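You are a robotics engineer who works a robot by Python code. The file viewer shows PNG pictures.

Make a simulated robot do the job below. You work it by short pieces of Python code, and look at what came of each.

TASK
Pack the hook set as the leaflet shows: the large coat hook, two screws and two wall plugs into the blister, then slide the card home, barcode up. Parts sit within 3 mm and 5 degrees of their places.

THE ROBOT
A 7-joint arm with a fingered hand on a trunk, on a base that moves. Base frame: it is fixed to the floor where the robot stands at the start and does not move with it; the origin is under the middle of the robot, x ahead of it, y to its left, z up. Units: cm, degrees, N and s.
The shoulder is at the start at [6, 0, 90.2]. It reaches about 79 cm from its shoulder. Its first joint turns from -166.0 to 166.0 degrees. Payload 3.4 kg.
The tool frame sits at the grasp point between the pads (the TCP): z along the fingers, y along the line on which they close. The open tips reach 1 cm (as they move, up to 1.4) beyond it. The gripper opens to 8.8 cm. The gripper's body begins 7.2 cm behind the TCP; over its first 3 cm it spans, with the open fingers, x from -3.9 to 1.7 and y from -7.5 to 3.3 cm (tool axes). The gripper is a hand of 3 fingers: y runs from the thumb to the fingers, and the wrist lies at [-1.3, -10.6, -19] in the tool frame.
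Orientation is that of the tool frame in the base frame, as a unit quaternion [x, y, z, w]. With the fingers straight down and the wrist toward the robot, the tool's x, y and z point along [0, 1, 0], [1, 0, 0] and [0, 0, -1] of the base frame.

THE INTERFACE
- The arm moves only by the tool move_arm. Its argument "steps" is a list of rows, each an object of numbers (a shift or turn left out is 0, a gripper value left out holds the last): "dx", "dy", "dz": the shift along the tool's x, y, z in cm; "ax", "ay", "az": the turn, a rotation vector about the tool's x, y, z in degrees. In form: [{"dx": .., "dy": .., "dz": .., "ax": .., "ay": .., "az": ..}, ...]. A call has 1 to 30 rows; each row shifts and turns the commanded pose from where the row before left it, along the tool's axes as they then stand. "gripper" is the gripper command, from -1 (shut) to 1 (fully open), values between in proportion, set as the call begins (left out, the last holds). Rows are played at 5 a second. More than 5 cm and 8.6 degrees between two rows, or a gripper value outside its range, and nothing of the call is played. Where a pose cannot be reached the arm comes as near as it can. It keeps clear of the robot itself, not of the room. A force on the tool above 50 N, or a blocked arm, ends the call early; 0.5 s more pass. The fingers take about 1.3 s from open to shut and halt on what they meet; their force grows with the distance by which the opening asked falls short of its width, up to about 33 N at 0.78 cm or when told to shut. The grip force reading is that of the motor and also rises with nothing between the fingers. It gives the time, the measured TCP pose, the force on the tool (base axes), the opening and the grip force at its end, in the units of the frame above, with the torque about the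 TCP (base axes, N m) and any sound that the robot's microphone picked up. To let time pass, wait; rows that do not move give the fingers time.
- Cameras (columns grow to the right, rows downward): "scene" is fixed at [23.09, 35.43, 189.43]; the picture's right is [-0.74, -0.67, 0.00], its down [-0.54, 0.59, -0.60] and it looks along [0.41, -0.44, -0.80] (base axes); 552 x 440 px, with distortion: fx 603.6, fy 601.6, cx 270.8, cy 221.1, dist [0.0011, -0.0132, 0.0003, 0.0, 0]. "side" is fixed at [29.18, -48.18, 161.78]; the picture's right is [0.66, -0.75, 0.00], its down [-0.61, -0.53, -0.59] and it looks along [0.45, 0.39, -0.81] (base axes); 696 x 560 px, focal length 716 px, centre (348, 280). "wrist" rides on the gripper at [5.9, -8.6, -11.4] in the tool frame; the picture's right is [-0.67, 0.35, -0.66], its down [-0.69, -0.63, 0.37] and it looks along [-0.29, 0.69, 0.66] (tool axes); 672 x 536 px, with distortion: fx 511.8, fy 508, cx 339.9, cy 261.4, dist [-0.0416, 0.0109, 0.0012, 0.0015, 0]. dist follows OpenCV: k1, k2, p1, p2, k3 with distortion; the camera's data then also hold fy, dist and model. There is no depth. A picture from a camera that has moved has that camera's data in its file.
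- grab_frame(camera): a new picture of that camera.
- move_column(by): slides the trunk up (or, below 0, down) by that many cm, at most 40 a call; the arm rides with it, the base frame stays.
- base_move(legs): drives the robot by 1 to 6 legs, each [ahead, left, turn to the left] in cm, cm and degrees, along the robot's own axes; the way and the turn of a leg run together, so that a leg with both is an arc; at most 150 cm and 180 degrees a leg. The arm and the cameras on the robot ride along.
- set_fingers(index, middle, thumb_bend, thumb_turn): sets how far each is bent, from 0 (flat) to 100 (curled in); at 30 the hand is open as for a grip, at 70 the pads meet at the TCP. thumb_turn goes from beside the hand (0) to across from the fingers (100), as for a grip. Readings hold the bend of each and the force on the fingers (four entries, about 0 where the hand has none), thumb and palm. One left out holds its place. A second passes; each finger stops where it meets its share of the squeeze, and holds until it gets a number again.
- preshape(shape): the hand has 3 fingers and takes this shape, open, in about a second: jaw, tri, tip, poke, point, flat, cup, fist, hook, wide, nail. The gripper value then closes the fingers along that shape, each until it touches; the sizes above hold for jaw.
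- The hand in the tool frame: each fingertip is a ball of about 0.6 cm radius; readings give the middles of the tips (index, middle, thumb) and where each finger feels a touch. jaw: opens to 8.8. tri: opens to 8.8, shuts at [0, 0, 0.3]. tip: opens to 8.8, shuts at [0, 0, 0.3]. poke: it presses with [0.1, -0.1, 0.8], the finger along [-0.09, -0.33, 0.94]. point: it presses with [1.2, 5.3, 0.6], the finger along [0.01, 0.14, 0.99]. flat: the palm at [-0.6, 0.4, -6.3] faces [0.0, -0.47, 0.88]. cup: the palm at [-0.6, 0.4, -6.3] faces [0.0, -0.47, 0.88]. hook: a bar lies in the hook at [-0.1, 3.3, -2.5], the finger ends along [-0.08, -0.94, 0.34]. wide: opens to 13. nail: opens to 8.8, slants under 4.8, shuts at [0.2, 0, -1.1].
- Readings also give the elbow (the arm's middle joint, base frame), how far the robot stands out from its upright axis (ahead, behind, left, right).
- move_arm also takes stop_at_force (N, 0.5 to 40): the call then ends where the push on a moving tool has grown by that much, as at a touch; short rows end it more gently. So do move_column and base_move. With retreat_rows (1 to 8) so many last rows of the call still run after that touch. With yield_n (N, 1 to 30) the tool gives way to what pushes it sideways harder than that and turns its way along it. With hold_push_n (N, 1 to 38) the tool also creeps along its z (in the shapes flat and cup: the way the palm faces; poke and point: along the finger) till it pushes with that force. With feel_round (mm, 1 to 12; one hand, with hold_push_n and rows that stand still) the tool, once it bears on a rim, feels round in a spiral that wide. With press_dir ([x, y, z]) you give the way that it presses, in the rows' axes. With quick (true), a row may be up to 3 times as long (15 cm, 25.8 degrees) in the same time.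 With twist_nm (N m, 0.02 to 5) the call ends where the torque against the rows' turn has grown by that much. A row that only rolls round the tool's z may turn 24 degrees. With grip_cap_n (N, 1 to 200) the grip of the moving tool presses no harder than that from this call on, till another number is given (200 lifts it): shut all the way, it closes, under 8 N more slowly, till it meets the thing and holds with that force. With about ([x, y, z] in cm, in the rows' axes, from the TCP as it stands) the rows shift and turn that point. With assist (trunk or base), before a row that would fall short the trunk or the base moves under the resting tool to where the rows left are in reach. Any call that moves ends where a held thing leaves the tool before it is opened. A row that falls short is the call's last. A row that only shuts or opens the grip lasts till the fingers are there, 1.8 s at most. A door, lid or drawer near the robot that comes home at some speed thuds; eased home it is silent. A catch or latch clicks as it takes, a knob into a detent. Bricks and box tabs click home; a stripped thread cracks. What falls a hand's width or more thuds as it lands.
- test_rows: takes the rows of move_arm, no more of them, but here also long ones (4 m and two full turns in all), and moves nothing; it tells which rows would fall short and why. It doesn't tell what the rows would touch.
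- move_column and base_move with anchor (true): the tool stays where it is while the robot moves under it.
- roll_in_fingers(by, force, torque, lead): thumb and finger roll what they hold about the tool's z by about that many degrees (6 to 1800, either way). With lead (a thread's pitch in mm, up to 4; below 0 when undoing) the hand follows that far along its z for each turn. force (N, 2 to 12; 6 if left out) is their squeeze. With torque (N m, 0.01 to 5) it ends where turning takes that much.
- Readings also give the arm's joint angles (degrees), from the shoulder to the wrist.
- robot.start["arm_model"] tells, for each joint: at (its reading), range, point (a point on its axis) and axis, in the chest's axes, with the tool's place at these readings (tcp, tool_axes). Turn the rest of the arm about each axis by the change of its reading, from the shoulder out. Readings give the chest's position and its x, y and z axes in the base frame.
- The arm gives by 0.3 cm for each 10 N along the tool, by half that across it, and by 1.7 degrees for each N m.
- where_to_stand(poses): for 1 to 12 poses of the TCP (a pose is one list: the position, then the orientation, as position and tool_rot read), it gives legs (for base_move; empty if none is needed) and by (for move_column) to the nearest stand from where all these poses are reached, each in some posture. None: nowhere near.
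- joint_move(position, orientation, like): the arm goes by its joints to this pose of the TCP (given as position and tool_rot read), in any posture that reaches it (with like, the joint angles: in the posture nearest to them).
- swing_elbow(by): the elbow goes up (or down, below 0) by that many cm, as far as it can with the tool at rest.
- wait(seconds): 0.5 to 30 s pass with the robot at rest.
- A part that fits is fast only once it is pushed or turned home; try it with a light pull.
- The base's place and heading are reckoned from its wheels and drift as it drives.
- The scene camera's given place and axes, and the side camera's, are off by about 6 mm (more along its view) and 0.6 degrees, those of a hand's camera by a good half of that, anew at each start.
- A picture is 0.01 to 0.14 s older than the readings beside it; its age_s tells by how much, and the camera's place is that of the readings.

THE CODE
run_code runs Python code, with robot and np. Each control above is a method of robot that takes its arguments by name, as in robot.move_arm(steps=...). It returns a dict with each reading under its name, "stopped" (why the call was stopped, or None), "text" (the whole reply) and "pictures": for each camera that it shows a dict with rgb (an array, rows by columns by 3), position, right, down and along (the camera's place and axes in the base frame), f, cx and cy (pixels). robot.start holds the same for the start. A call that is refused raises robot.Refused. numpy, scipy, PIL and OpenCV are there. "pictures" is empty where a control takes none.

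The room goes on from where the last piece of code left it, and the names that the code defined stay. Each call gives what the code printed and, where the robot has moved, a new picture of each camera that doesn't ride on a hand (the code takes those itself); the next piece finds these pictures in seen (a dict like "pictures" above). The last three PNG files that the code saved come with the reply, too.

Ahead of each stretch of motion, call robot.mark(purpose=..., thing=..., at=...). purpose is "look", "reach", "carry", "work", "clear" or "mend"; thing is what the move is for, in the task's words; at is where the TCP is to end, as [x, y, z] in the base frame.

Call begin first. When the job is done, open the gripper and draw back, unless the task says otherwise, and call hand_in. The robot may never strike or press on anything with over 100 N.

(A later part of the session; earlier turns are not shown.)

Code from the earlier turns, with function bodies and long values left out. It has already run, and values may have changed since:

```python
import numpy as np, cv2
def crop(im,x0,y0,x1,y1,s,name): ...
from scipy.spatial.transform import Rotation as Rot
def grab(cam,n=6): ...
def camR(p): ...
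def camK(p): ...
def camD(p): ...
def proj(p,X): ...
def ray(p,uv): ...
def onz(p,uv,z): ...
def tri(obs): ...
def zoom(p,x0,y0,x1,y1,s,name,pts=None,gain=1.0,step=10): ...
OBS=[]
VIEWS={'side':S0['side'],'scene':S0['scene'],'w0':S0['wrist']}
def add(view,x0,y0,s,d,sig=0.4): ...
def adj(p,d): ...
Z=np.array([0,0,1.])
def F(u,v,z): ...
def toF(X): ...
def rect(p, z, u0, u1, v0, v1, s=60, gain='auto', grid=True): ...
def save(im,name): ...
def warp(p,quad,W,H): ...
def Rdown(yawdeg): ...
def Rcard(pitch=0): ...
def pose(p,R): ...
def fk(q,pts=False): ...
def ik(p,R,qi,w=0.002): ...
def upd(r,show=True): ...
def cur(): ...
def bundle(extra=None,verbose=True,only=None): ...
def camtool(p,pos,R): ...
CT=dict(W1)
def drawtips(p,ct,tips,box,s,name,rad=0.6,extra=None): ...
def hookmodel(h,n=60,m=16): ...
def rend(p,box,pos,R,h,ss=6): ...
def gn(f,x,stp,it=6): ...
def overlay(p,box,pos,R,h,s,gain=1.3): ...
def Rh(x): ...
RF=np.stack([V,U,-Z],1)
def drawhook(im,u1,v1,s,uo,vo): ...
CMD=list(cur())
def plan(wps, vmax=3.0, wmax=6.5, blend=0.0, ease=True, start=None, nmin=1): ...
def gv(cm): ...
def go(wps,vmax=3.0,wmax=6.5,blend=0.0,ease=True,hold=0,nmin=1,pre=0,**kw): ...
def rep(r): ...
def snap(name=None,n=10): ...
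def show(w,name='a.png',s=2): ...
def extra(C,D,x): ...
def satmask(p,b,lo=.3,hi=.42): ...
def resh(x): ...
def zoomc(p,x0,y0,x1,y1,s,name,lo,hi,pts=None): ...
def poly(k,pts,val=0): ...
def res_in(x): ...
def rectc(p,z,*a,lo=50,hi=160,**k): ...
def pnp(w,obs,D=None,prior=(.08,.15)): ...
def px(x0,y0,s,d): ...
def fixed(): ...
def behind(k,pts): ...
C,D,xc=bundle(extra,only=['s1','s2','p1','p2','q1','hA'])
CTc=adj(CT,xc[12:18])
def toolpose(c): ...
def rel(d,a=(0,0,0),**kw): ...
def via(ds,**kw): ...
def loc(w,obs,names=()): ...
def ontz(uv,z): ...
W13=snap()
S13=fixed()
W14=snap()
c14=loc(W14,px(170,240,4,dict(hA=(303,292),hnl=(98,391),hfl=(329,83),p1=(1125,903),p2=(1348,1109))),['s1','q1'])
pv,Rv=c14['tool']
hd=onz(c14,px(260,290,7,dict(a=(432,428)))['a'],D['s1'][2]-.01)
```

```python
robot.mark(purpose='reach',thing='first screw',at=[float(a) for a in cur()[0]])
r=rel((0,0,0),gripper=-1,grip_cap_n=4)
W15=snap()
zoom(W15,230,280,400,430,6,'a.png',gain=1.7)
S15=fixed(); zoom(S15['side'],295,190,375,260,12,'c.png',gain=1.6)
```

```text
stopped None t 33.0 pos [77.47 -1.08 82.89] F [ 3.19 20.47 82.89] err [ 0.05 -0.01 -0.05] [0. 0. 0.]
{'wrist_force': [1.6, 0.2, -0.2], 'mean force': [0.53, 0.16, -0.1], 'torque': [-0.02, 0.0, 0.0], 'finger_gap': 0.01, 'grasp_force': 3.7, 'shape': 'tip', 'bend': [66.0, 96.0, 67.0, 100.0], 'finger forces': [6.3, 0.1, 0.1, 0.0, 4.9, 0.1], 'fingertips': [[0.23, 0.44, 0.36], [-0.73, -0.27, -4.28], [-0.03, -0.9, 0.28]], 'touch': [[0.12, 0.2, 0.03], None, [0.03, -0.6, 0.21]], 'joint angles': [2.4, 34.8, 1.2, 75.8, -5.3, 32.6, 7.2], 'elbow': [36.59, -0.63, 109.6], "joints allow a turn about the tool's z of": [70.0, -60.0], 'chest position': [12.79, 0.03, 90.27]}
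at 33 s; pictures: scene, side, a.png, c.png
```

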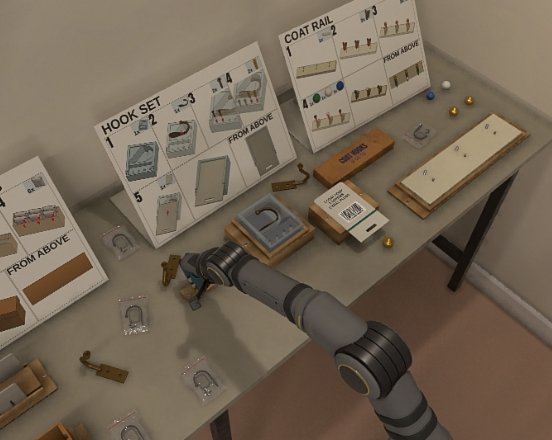

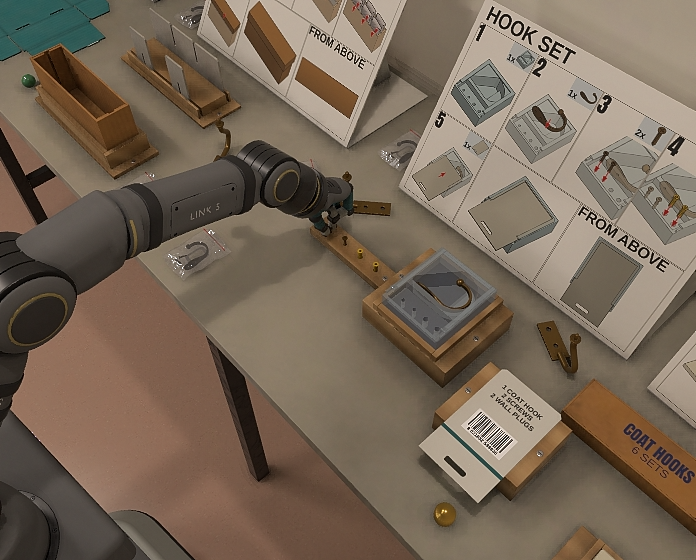

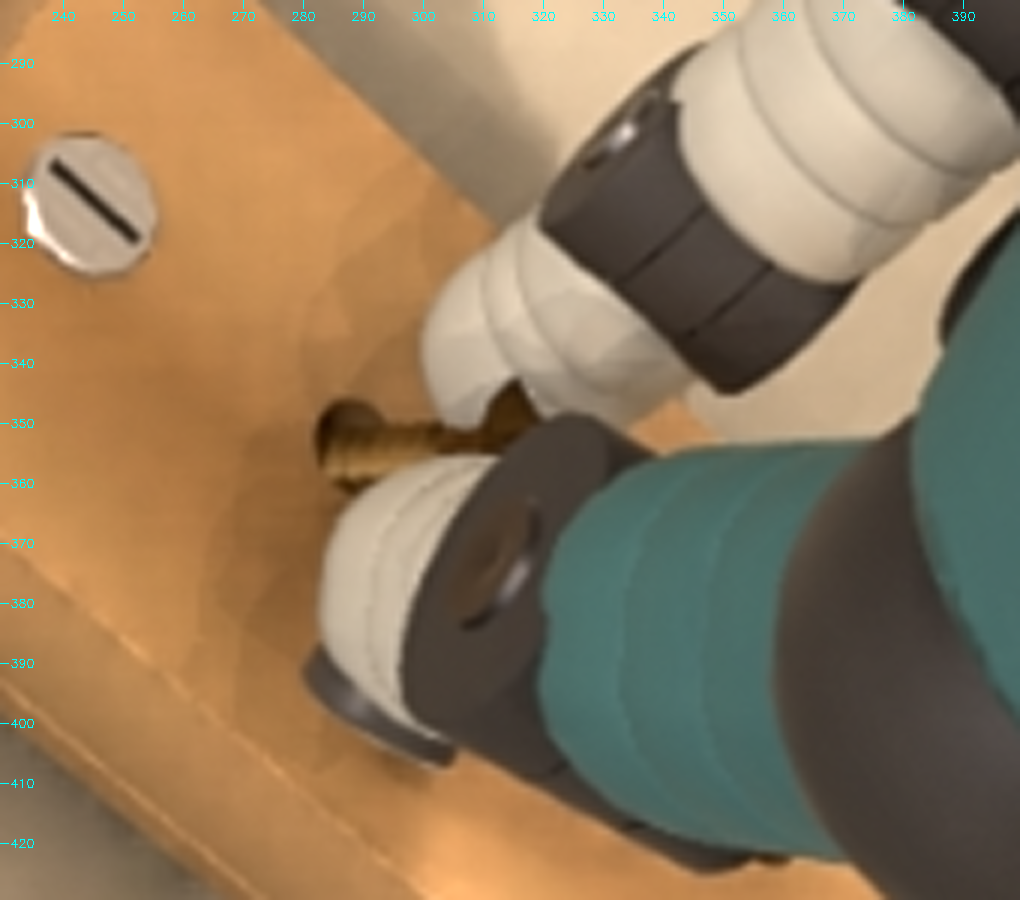

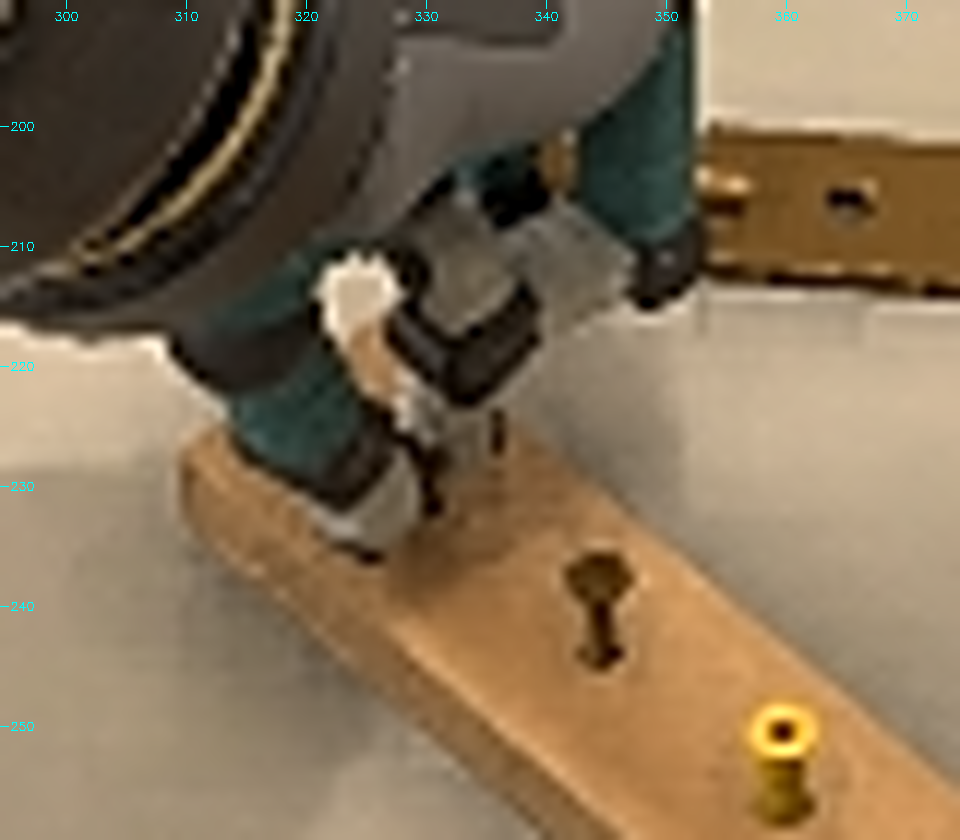

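```python
robot.mark(purpose='carry',thing='first screw',at=[float(a) for a in F(0,2.98,87.3)])
r=via([(.22,.22,-.08),(.24,.25,-.5),(.24,.25,-1.6)],vmax=.35,blend=.5)
W16=snap()
zoom(W16,200,280,400,430,6,'a.png',gain=1.7)
S16=fixed(); zoom(S16['side'],295,185,375,255,12,'c.png',gain=1.6)
```

```text
stopped None t 35.0 pos [77.86 -0.98 84.51] F [ 3.57 20.61 84.51] err [ 0.12 -0.11  0.02] [-0.01 -0.16 -0.  ]
{'wrist_force': [-0.6, 0.0, 1.0], 'torque': [0.03, 0.01, 0.02], 'finger_gap': 0.01, 'grasp_force': 3.8, 'shape': 'tip', 'bend': [70.0, 94.0, 70.0, 100.0], 'finger forces': [0.0, 0.0, 0.0, 0.1, 0.1, 0.0], 'fingertips': [[0.19, 0.22, 0.26], [-0.69, -0.35, -4.04], [0.02, -0.4, 0.26]], 'joint angles': [2.3, 34.7, 1.3, 72.8, -5.2, 35.6, 7.1], 'elbow': [36.8, -0.6, 109.81], "joints allow a turn about the tool's z of": [60.0, -60.0], 'chest position': [12.77, 0.03, 90.27]}
at 40 s; pictures: scene, side, a.png, c.png
```

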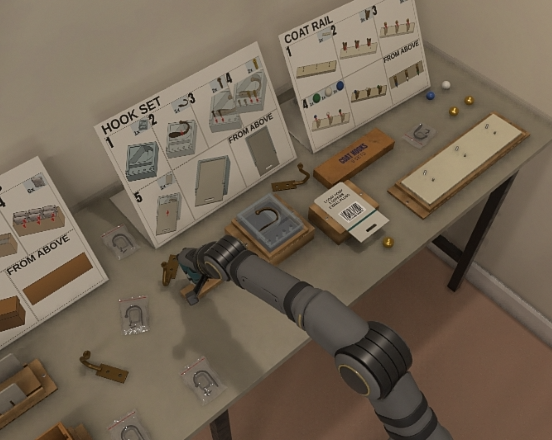

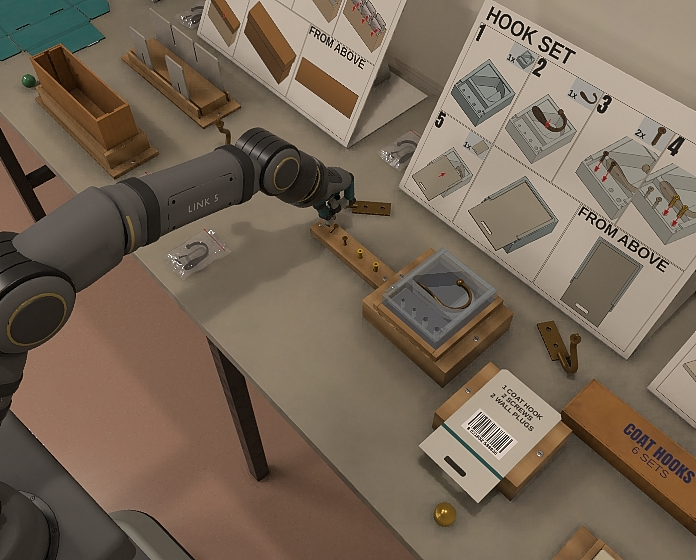

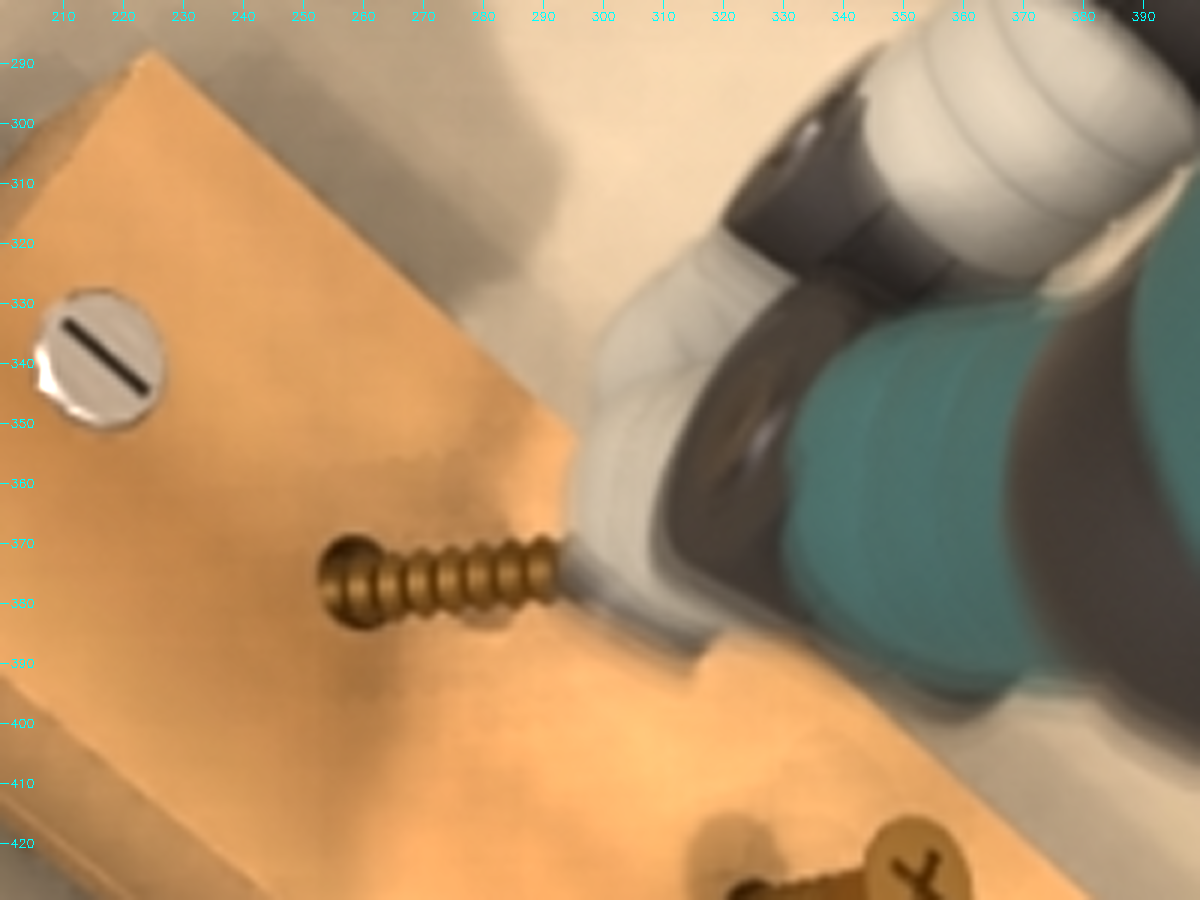

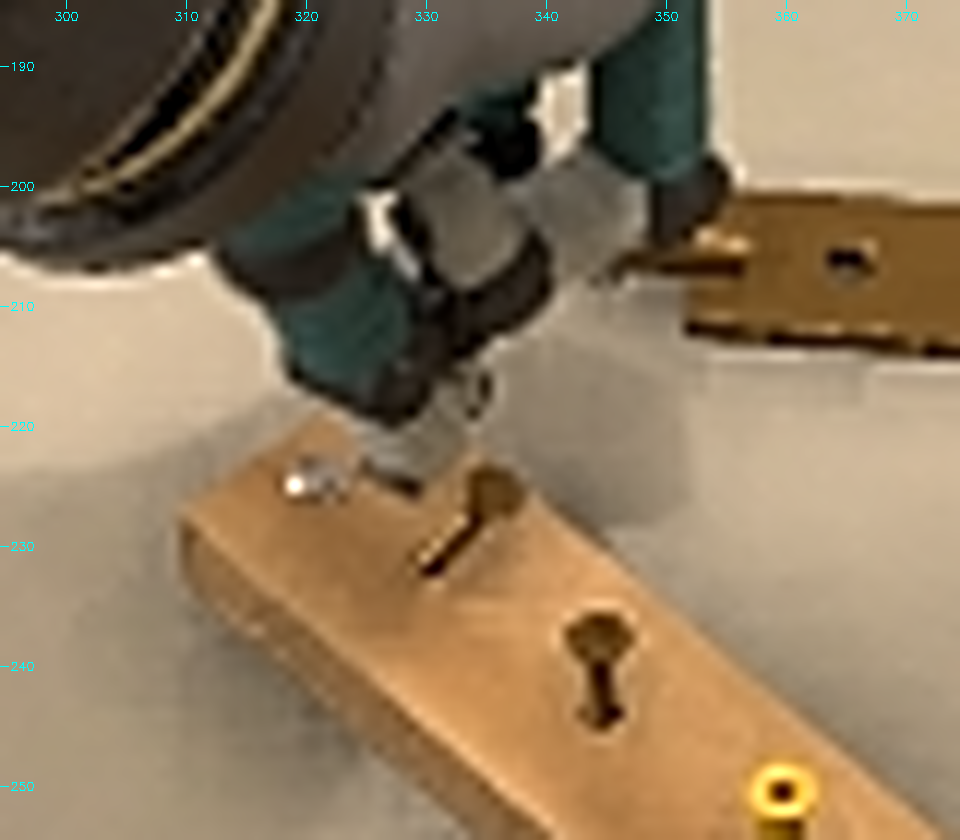

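```python
robot.mark(purpose='mend',thing='first screw',at=[float(a) for a in cur()[0]])
r=rel((0,0,0),gripper=gv(1.9),hold=1)
W17=snap()
zoom(W17,170,260,450,536,4,'a.png',gain=1.5)
zoom(W17,235,330,345,410,10,'b.png',gain=1.7)
S17=fixed(); zoom(S17['side'],305,205,365,255,16,'c.png',gain=1.6)
```

```text
stopped None t 41.6 pos [77.85 -0.99 84.5 ] F [ 3.56 20.6  84.5 ] err [-0.01 -0.01 -0.01] [0.01 0.16 0.  ]
{'wrist_force': [-0.4, -0.7, 0.4], 'mean force': [0.29, 0.07, 0.21], 'torque': [-0.02, -0.03, -0.01], 'finger_gap': 1.64, 'grasp_force': 0.0, 'shape': 'tip', 'bend': [60.0, 93.0, 62.0, 100.0], 'finger forces': [0.0, 0.1, 0.0, 0.0, 0.0, 0.1], 'fingertips': [[0.04, 1.67, 0.46], [-0.65, -0.28, -3.99], [0.03, -1.57, 0.35]], 'joint angles': [2.3, 34.7, 1.3, 72.9, -5.2, 35.6, 7.1], 'elbow': [36.8, -0.6, 109.81], "joints allow a turn about the tool's z of": [60.0, -60.0], 'chest position': [12.77, 0.03, 90.27]}
at 42 s; pictures: scene, side, a.png, b.png, c.png
```

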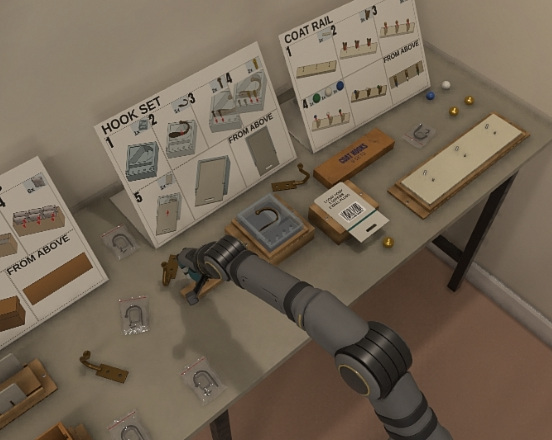

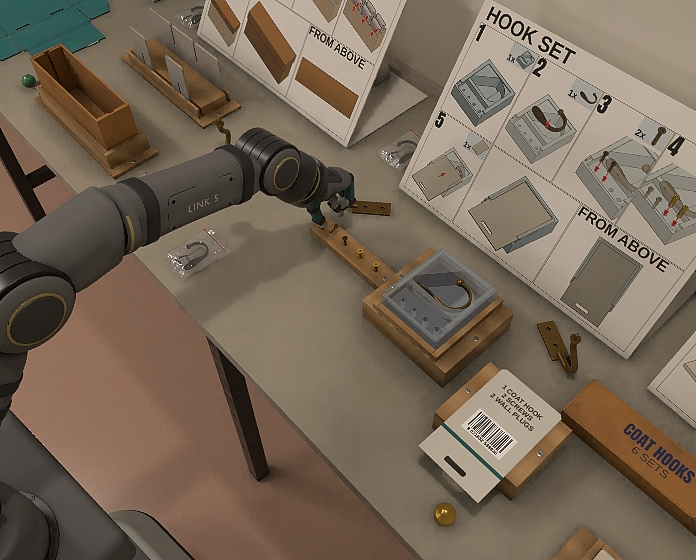

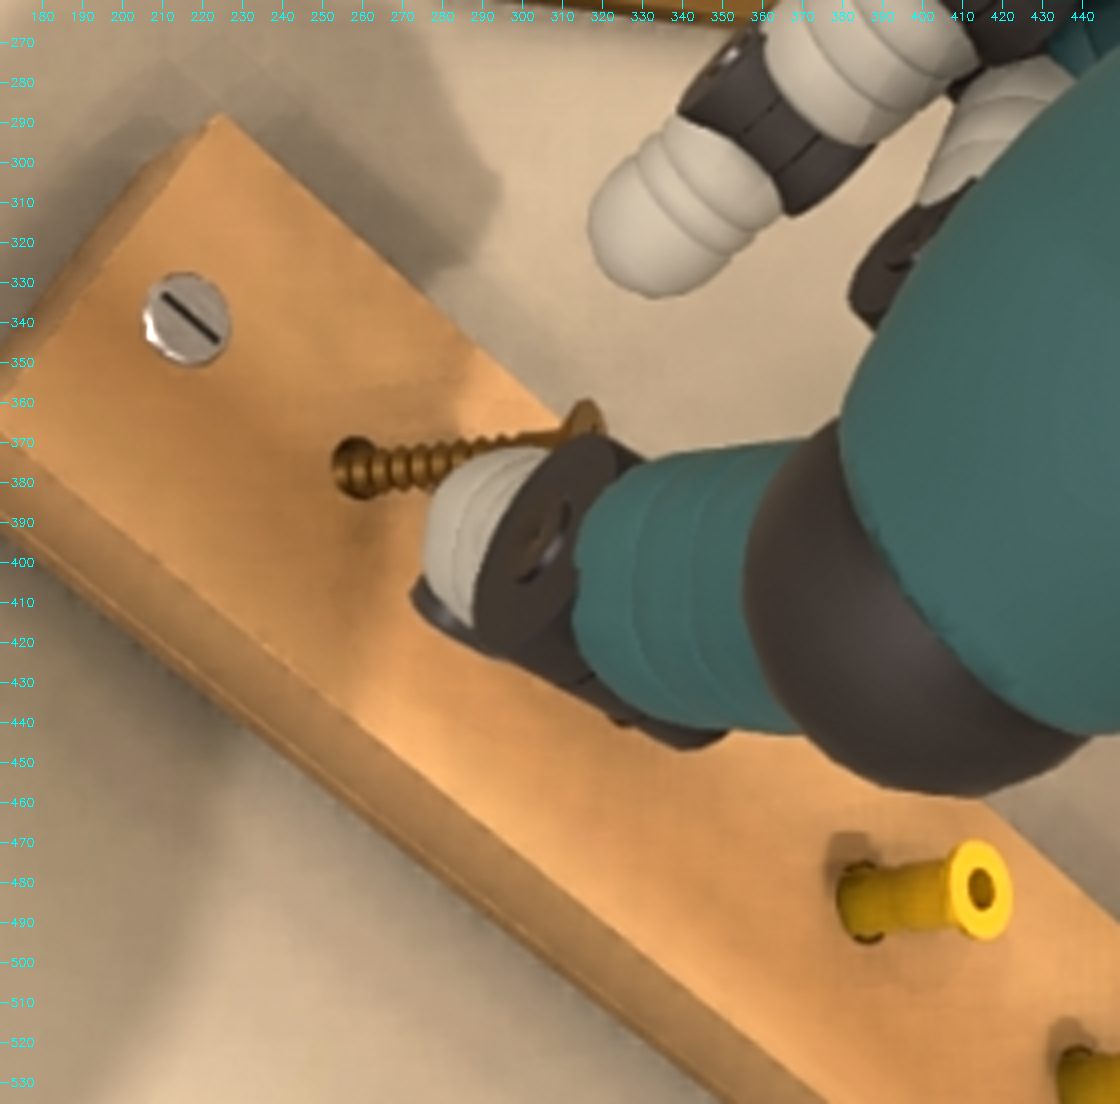

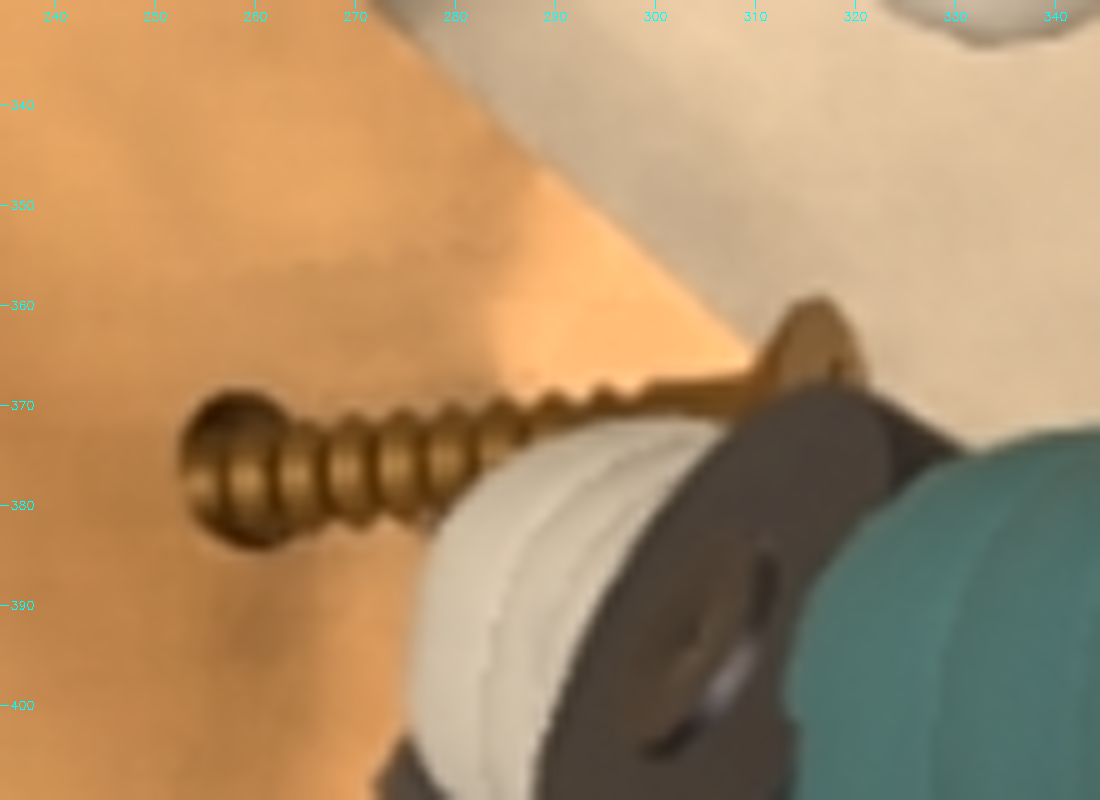

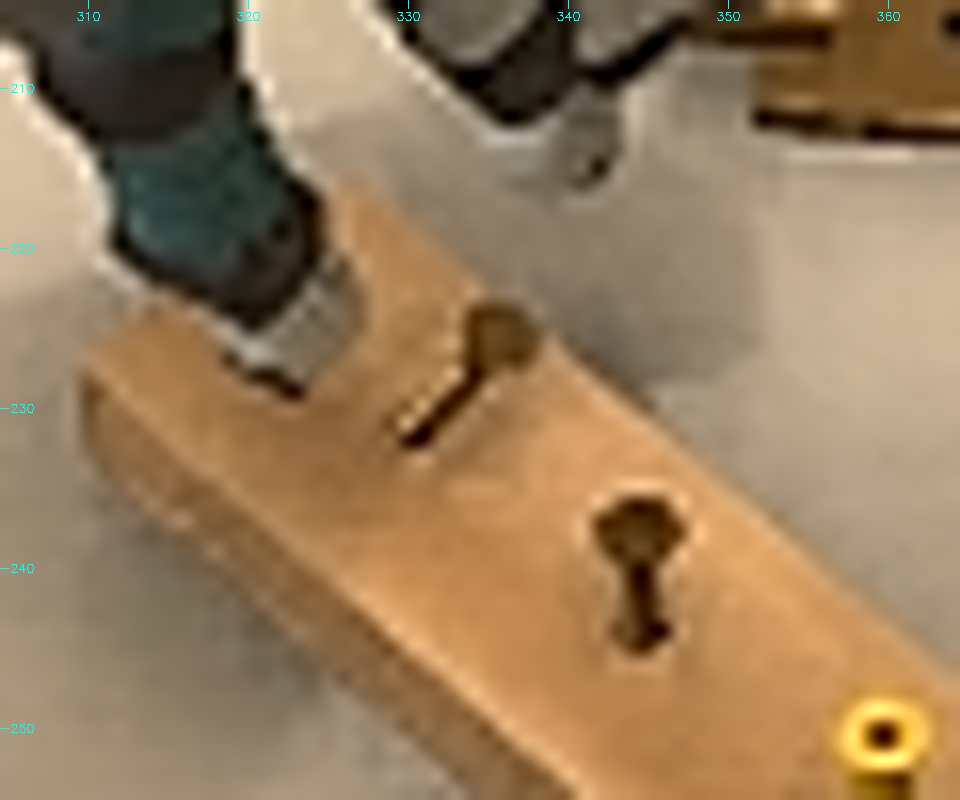

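```python
c17=loc(W17,px(170,260,4,dict(hA=(190,317),hfl=(220,112),p1=(981,889),q1=(358,468))),['q1'])
hd,e=tri([(c17,(316.6,371.7)),(S17['side'],px(305,205,16,dict(a=(503,336)))['a'])]); print(toF(hd).round(2),e)
pv,Rv=c17['tool']; print((Rv.T@(hd-pv)).round(2))
d=hd-D['q1']; print(np.linalg.norm(d),np.degrees(np.arccos(d[2]/np.linalg.norm(d))),(RF.T@d).round(2))
print(tri([(S17['side'],px(305,205,16,dict(a=(639,524)))['a']),(C['w3'],px(280,95,6,dict(a=(1041,463)))['a'])]), D['s2'])
```

```text
pnp [ 0.07 -0.01 -0.07  0.01 -0.09 -0.01] [-0.4  0.1  0.3 -0.1  0.1  0.   0.   0. ]
vision tool [ 3.38 20.56 84.57] [-0.05 -0.08 -0.23] read [ 3.56 20.6  84.5 ]
   q1 [ 0.18 -0.32  2.98]
[ 3.5  19.82 83.32] [array([ 0.1, -0.1]), array([-0.,  0.])]
[-0.74  0.12  1.25]
2.0082152736521826 30.228039813506733 [-0.91  0.44 -1.74]
(array([77.0627451 , -3.95105502, 82.97720771]), [array([-0.1,  0.2]), array([ 0.1, -0.6])]) [77.06649058 -3.97660469 82.94709785]
at 42 s; pictures: none, as the robot has not moved
```

```python
HD=hd.copy(); base=F(3.09,20.69,D['q1'][2]); axs=(HD-base)/np.linalg.norm(HD-base)
rv=np.cross(Z,axs); rv=rv/np.linalg.norm(rv)*np.arccos(axs[2]); Rs=Rot.from_rotvec(rv).as_matrix()@RF
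off=cur()[0]-c17['tool'][0]; print(off)
pre_=HD+axs*1.0+off*.7
CMD[:]=cur()
print(robot.test_rows(steps=plan([(pre_,Rs),(pre_-axs*1.5,Rs)])[0])['text'])
robot.mark(purpose='mend',thing='first screw',at=[float(a) for a in HD-axs*.35])
r=go([(pre_,Rs)],vmax=1,wmax=5,hold=2)
W18=snap(); show(W18)
zoom(W18,180,260,420,440,5,'b.png',gain=1.6)
```

```text
[ 0.1883126   0.01582033 -0.07237177]
every row is in reach
fingertips at the last pose, as now bent (base frame): [[79.0, -1.4, 82.3], [77.8, -3.9, 86.2], [76.0, -1.3, 83.0]]
stopped None t 43.8 pos [77.93 -2.2  84.12] F [ 3.77 19.4  84.12] err [-0.07 -0.   -0.03] [ 0.11  0.23 -0.5 ]
{'wrist_force': [0.1, -0.9, 0.3], 'mean force': [0.05, -0.02, -0.15], 'torque': [-0.03, 0.04, -0.01], 'finger_gap': 1.64, 'grasp_force': 0.0, 'shape': 'tip', 'bend': [60.0, 93.0, 62.0, 100.0], 'finger forces': [0.1, 0.1, 0.0, 0.0, 0.0, 0.0], 'fingertips': [[0.04, 1.67, 0.46], [-0.65, -0.28, -3.99], [0.03, -1.57, 0.35]], 'joint angles': [20.0, 49.0, 15.3, 52.7, 16.3, 56.5, -3.6], 'elbow': [39.5, -6.62, 104.76], "joints allow a turn about the tool's z of": [40.0, -40.0], 'chest position': [12.77, 0.01, 90.27]}
at 44 s; pictures: scene, side, a.png, b.png
```

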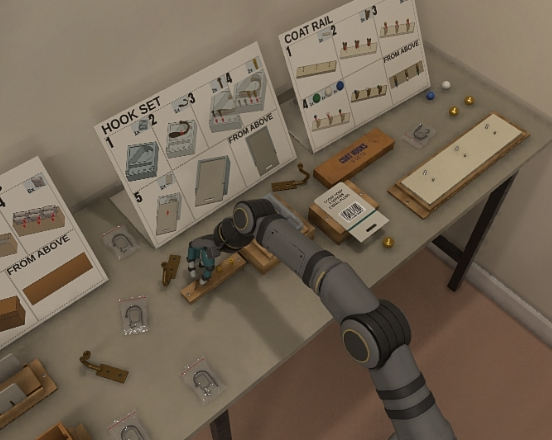

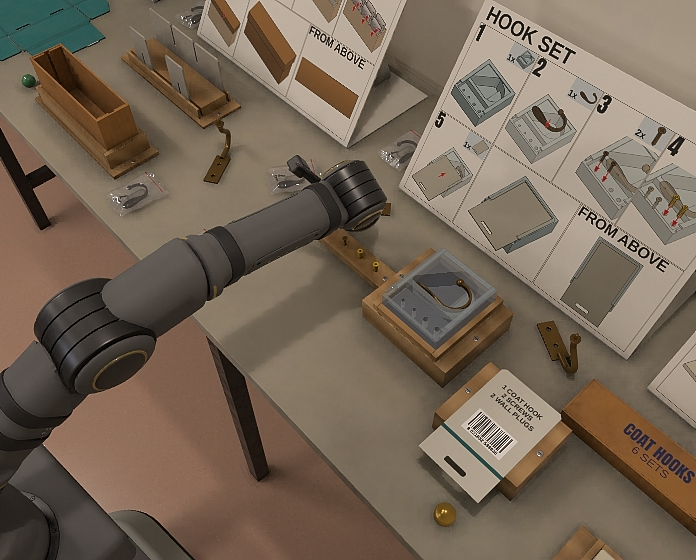

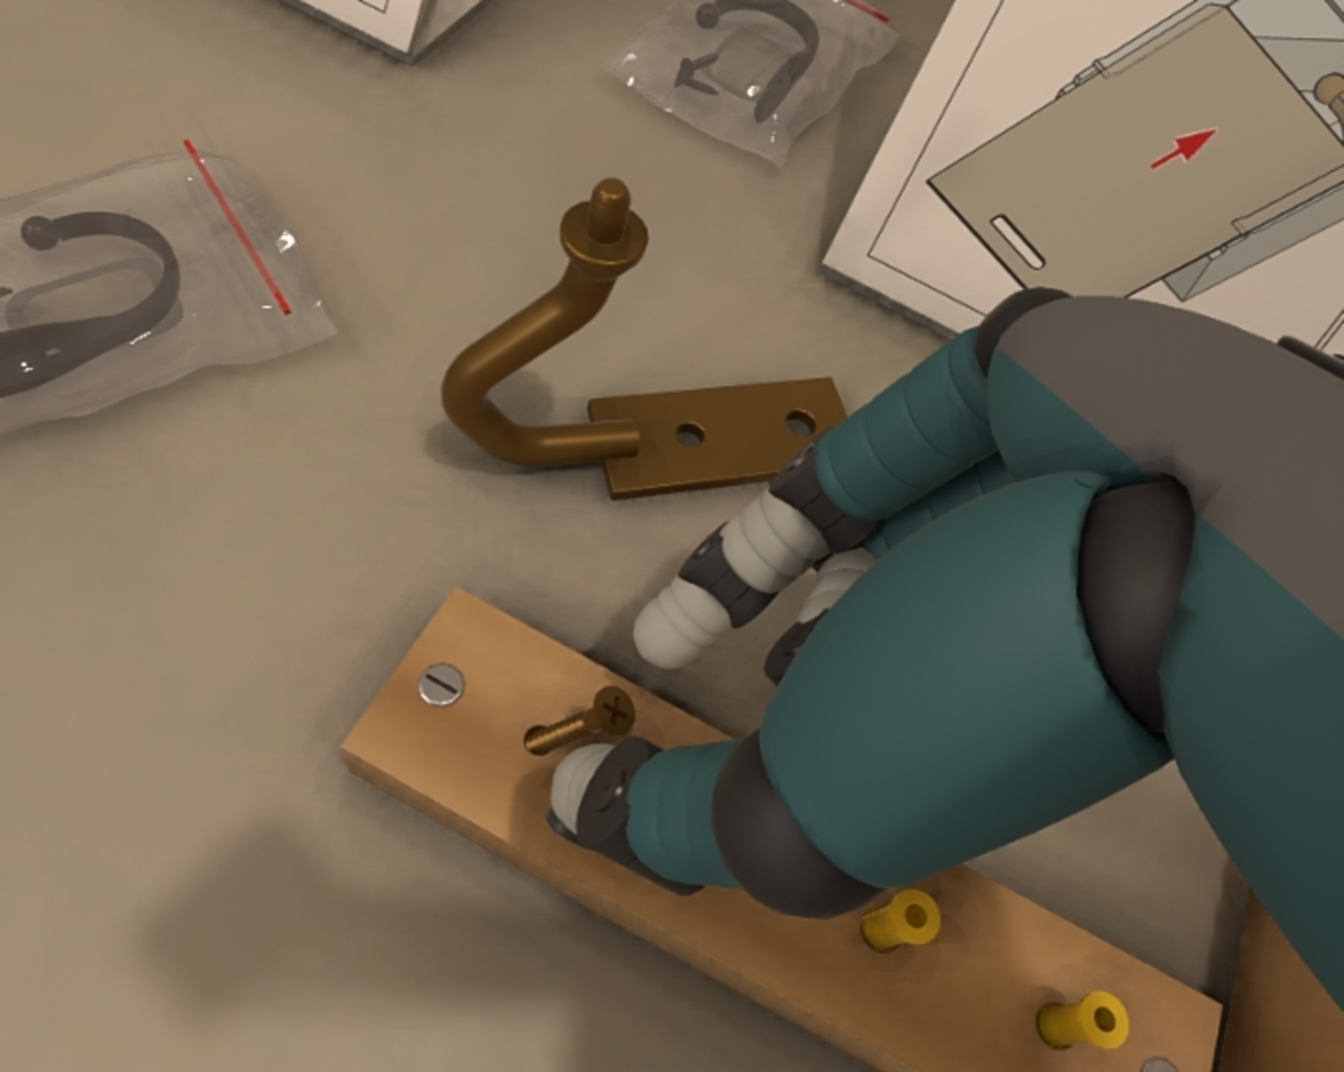

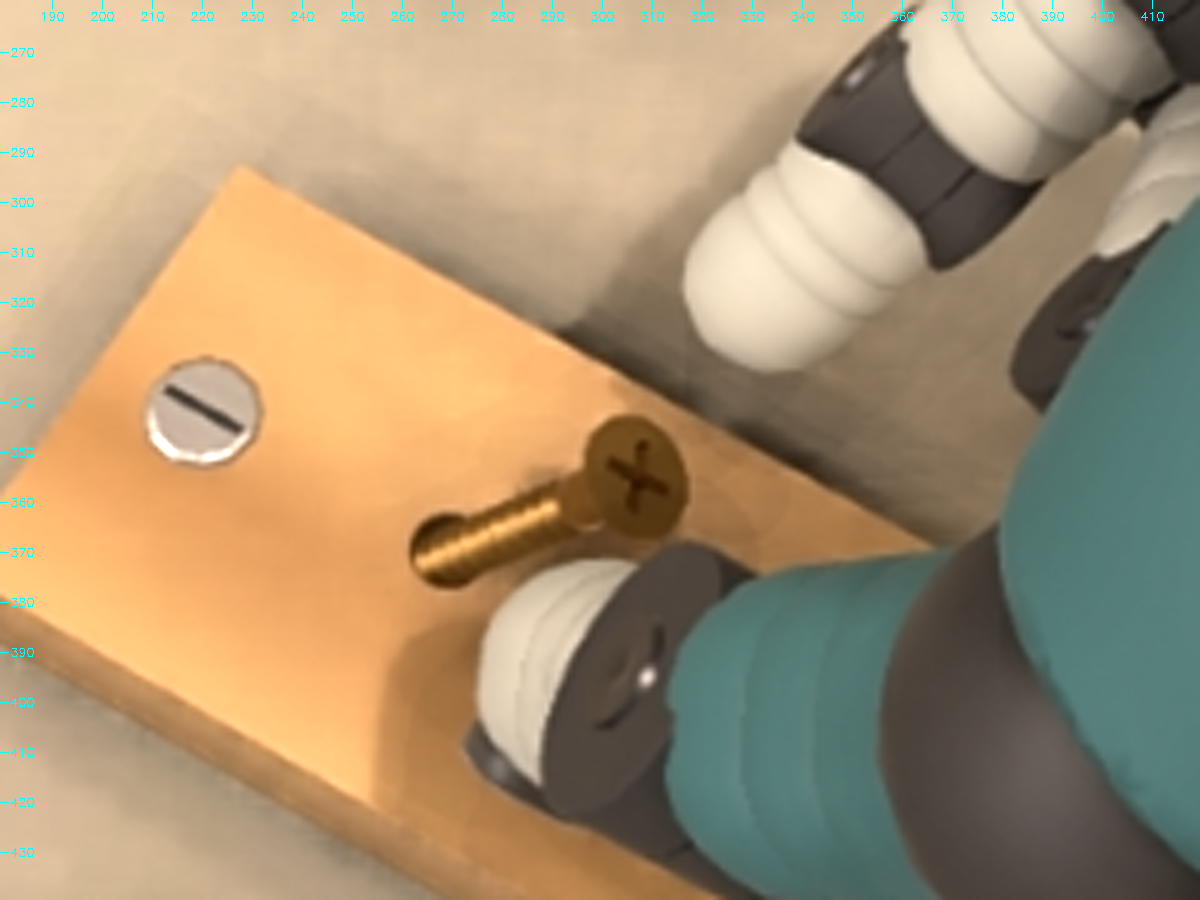

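```python
ob=px(180,260,5,dict(hA=(204,409),hfl=(241,164),q1=(448,551))); ob.update(px(0,0,2,dict(hnl=(341,748),p1=(916,916),p2=(1105,1018),hfr=(1222,1005))))
VIEWS['w18']=W18
for k,uv in ob.items(): OBS.append(('w18',k,np.array(uv),.5))
C,D,xc=bundle(extra,only=['s2','p1','p2','q1','hA'])
CTc=adj(CT,xc[12:18]); O=(D['H1']+D['H4'])/2; O[2]=0
c17=loc(W17,px(170,260,4,dict(hA=(190,317),hfl=(220,112),p1=(981,889),q1=(358,468))),['q1'])
c18=loc(W18,ob,['q1']); pv,Rv=c18['tool']
S17['side'].update({a:C['side'][a] for a in('position','right','down','along')})
hd,e=tri([(c17,(316.6,371.7)),(c18,px(180,260,5,dict(a=(638,478)))['a']),(S17['side'],px(305,205,16,dict(a=(503,336)))['a'])]); print(toF(hd).round(2),e)
print('head in tool',(Rv.T@(hd-pv)).round(2))
hd2=onz(CTc,px(180,260,5,dict(a=(638,478)))['a'],(Rv.T@(hd-pv))[2]); print(hd2.round(2))
print('shank at z=2.6',onz(CTc,px(180,260,5,dict(a=(480,540)))['a'],2.55).round(2))
print(ontz((334.5,315.7),.35).round(2))
```

```text
[[-0.27  0.2  -0.14  0.06  0.53 -0.08]
 [-0.01 -0.01 -0.98 -0.08  0.02  0.52]
 [-0.06  0.21  0.31  0.11 -0.04 -0.53]
 [ 0.11  0.1  -0.15 -0.07 -0.08 -0.07]
 [ 0.03  0.04  0.03  0.03 -0.03  0.04]
 [ 0.03 -0.06 -0.04 -0.06 -0.03 -0.05]
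 [-0.04  0.03  0.01  0.01  0.04  0.05]
 [ 0.09  0.03  0.02  0.05 -0.02  0.02]
 [-0.05 -0.1  -0.   -0.04  0.01 -0.06]
 [ 0.1  -0.13 -0.07 -0.06 -0.01  0.03]
 [-0.1   0.01  0.02  0.02  0.05  0.01]
 [-0.04  0.01 -0.03 -0.01 -0.02 -0.07]
 [-0.01  0.04  0.04  0.03  0.02 -0.  ]
 [ 0.01  0.1  -0.    0.06 -0.05 -0.03]] 54.11742411204348
hA [77.61  1.09 81.64] [('side', [0.4, -0.6]), ('scene', [-0.3, -0.1]), ('w0', [0.1, -0.1]), ('w1', [0.4, -0.2]), ('w2', [0.1, -0.1]), ('w3', [-0.1, 0.1]), ('w9', [-0.2, 0.1]), ('w18', [-0.0, 0.2])]
p1 [76.73 -7.15 82.99] [('side', [0.2, 0.2]), ('scene', [0.0, 0.3]), ('w0', [-0.2, -0.0]), ('w1', [-0.0, 0.1]), ('w9', [0.2, 0.0]), ('w18', [-0.1, -0.1])]
p2 [ 76.39 -10.32  82.98] [('side', [0.1, 0.1]), ('scene', [0.1, 0.1]), ('w0', [0.2, 0.1]), ('w1', [-0.0, 0.1]), ('w4', [0.1, -0.1]), ('w7', [-0.0, -0.1]), ('w9', [0.0, -0.1]), ('w18', [-0.2, 0.3])]
q1 [77.39 -0.79 81.62] [('w9', [0.0, 0.1]), ('w3', [-0.1, 0.1]), ('w2', [0.0, -0.1]), ('w18', [-0.0, -0.1])]
s2 [77.08 -3.96 82.98] [('side', [0.1, 0.2]), ('scene', [-0.0, 0.1]), ('w0', [0.1, -0.3]), ('w1', [0.2, -0.0]), ('w2', [-0.1, 0.4]), ('w3', [0.0, -0.2])]
pnp [ 0.08 -0.03 -0.08 -0.02 -0.09 -0.01] [-0.4  0.   0.3 -0.2  0.1  0.   0.1  0.1]
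vision tool [ 3.39 20.56 84.6 ] [-0.06 -0.08 -0.25] read [ 3.55 20.58 84.5 ]
   q1 [ 0.18 -0.32  2.97]
pnp [-0.01  0.09  0.01  0.1  -0.09 -0.02] [-0.   0.2  0.1  0.3 -0.  -0.1 -0.  -0.4 -0.  -0.1 -0.2  0.3  0.2 -0.2]
vision tool [ 3.57 19.42 84.25] [12.57 26.38  0.55] read [ 3.76 19.39 84.12]
   q1 [-0.01  0.13  2.98]
[ 3.5  19.83 83.36] [array([ 0.2, -0. ]), array([-0.3, -0.2]), array([0. , 0.1])]
head in tool [-0.03  0.14  0.97]
[-0.05  0.14  0.97]
shank at z=2.6 [0.01 0.08 2.55]
[0.03 1.53 0.35]
at 44 s; pictures: none, as the robot has not moved
```

```python
r=rel((-.06,.15,1.33),vmax=.6,hold=2)
W19=snap()
zoom(W19,180,240,580,536,3,'a.png',gain=1.6)
drawtips(W19,CTc,[W19['tips'][0],W19['tips'][2]],(260,290,380,420),7,'c.png')
```

```text
stopped None t 45.1 pos [77.84 -1.6  82.96] F [ 3.61 19.98 82.96] err [-0.01  0.05  0.06] [0.1  0.04 0.17]
{'wrist_force': [0.8, -0.1, 0.4], 'mean force': [0.5, -0.35, -0.25], 'torque': [0.0, 0.02, -0.03], 'finger_gap': 1.64, 'grasp_force': 0.0, 'shape': 'tip', 'bend': [60.0, 93.0, 62.0, 100.0], 'finger forces': [0.0, 0.1, 0.0, 0.1, 0.0, 0.1], 'fingertips': [[0.04, 1.67, 0.46], [-0.65, -0.28, -3.99], [0.03, -1.57, 0.35]], 'joint angles': [19.8, 48.7, 15.5, 55.5, 16.6, 53.9, -4.1], 'elbow': [39.79, -6.5, 105.04], "joints allow a turn about the tool's z of": [50.0, -40.0], 'chest position': [12.77, 0.01, 90.27]}
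at 45 s; pictures: scene, side, a.png, c.png
```

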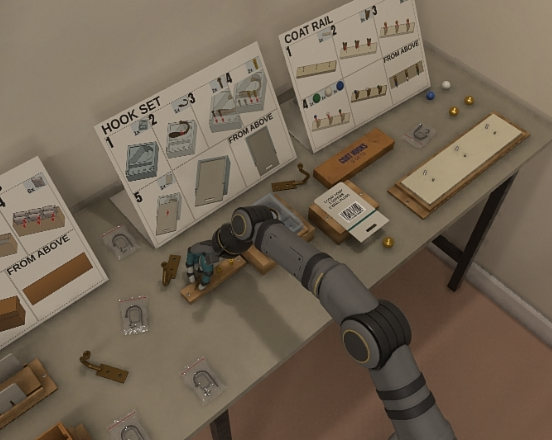

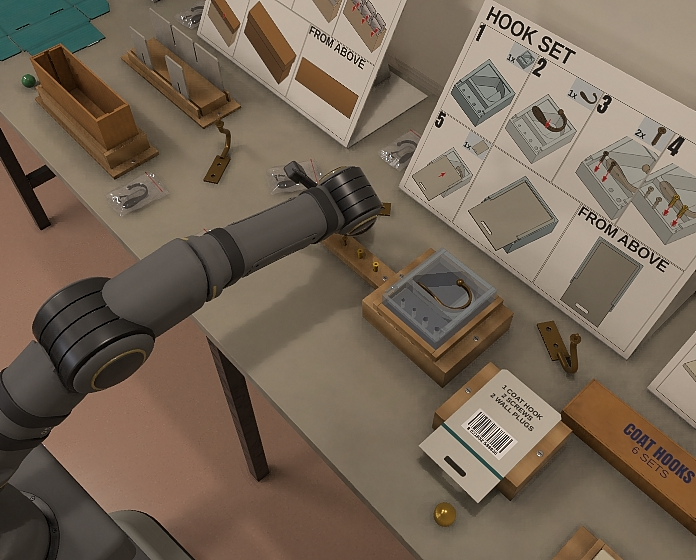

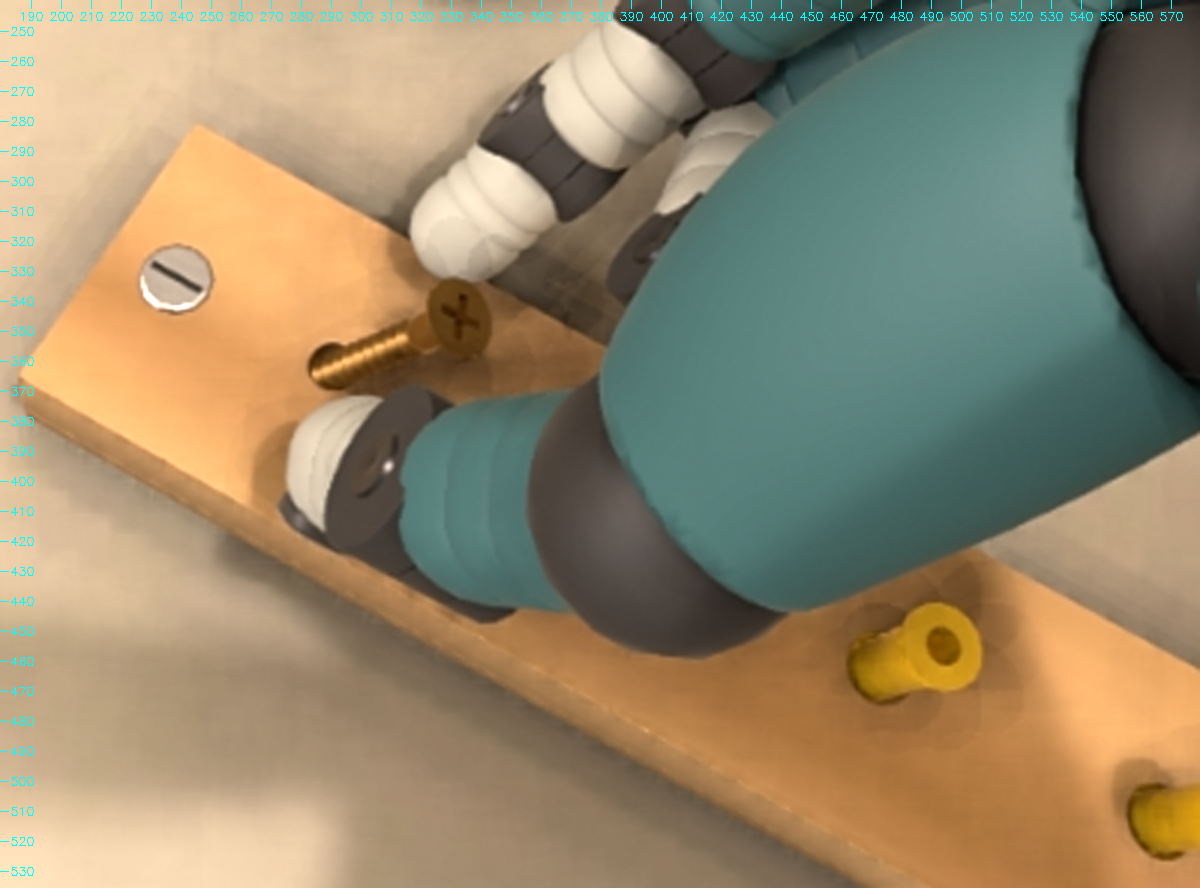

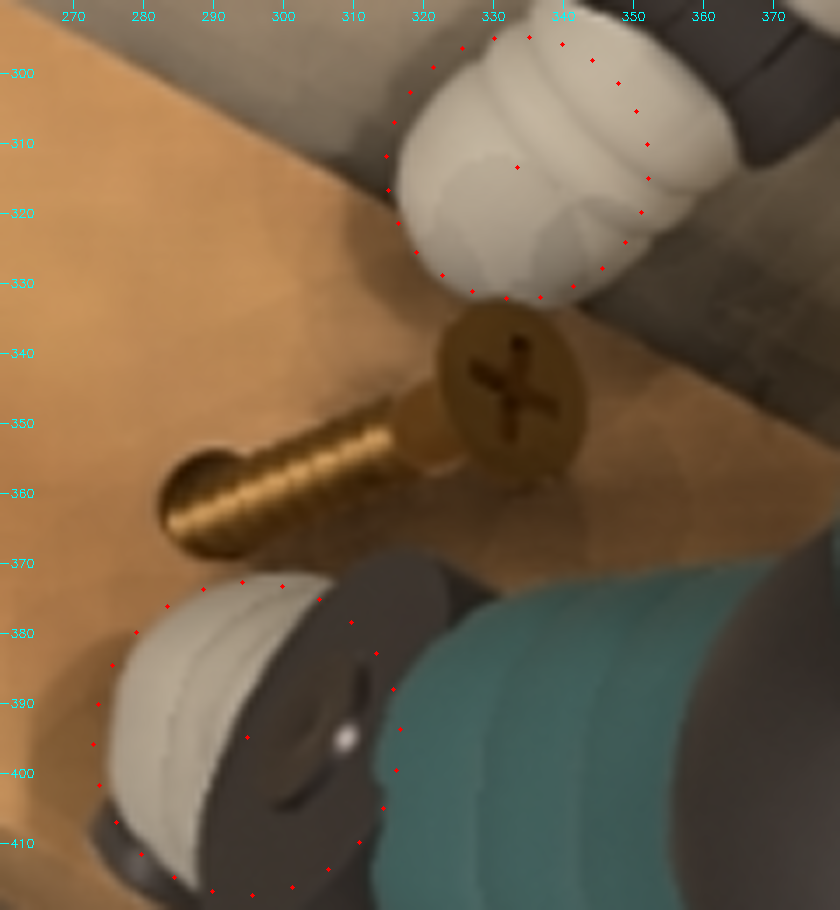

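```python
c19=loc(W19,px(180,240,3,dict(hA=(177,277),hfl=(198,124),hnl=(19,377),p1=(942,646),q1=(331,366))),['q1']); pv,Rv=c19['tool']
ht=Rv.T@(hd-pv); print('head',ht.round(2),onz(CTc,px(260,290,7,dict(a=(513,393)))['a'],ht[2]).round(2))
for z in(.2,.3,.4): print(onz(CTc,px(260,290,7,dict(a=(400,436)))['a'],z).round(2))
```

```text
pnp [-0.18 -0.03 -0.08 -0.02  0.13  0.01] [-0.1  0.1 -0.  -0.1 -0.2 -0.1 -0.  -0.1  0.4  0.2]
vision tool [ 3.4  19.97 83.04] [12.66 26.5   0.43] read [ 3.61 19.98 82.96]
   q1 [0.04 0.02 1.65]
head [ 0.02  0.03 -0.36] [ 0.    0.03 -0.36]
[ 0.1 -0.1  0.2]
[ 0.05 -0.02  0.3 ]
[-0.    0.05  0.4 ]
at 45 s; pictures: none, as the robot has not moved
```

```python
r=rel((0,0,0),gripper=-1,grip_cap_n=4)
W20=snap()
zoom(W20,230,280,400,430,6,'a.png',gain=1.7)
S20=fixed(); zoom(S20['scene'],175,250,235,305,14,'c.png',gain=1.8)
```

```text
stopped None t 46.5 pos [77.88 -1.57 82.91] F [ 3.64 20.01 82.91] err [ 0.04  0.03 -0.05] [ 0.06 -0.04 -0.18]
{'wrist_force': [0.7, -0.6, -0.5], 'mean force': [0.28, -0.06, 0.49], 'torque': [0.0, -0.05, -0.01], 'finger_gap': 0.26, 'grasp_force': 4.0, 'shape': 'tip', 'bend': [70.0, 96.0, 67.0, 100.0], 'finger forces': [3.5, 0.0, 0.1, 0.0, 2.7, 0.0], 'fingertips': [[0.09, 0.38, 0.26], [-0.72, -0.28, -4.43], [0.01, -0.8, 0.13]], 'touch': [[0.18, 0.05, 0.36], None, [0.06, -0.53, -0.05]], 'joint angles': [19.8, 48.7, 15.5, 55.5, 16.6, 53.8, -4.1], 'elbow': [39.79, -6.5, 105.04], "joints allow a turn about the tool's z of": [50.0, -40.0], 'chest position': [12.78, 0.01, 90.27]}
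at 47 s; pictures: scene, side, a.png, c.png
```

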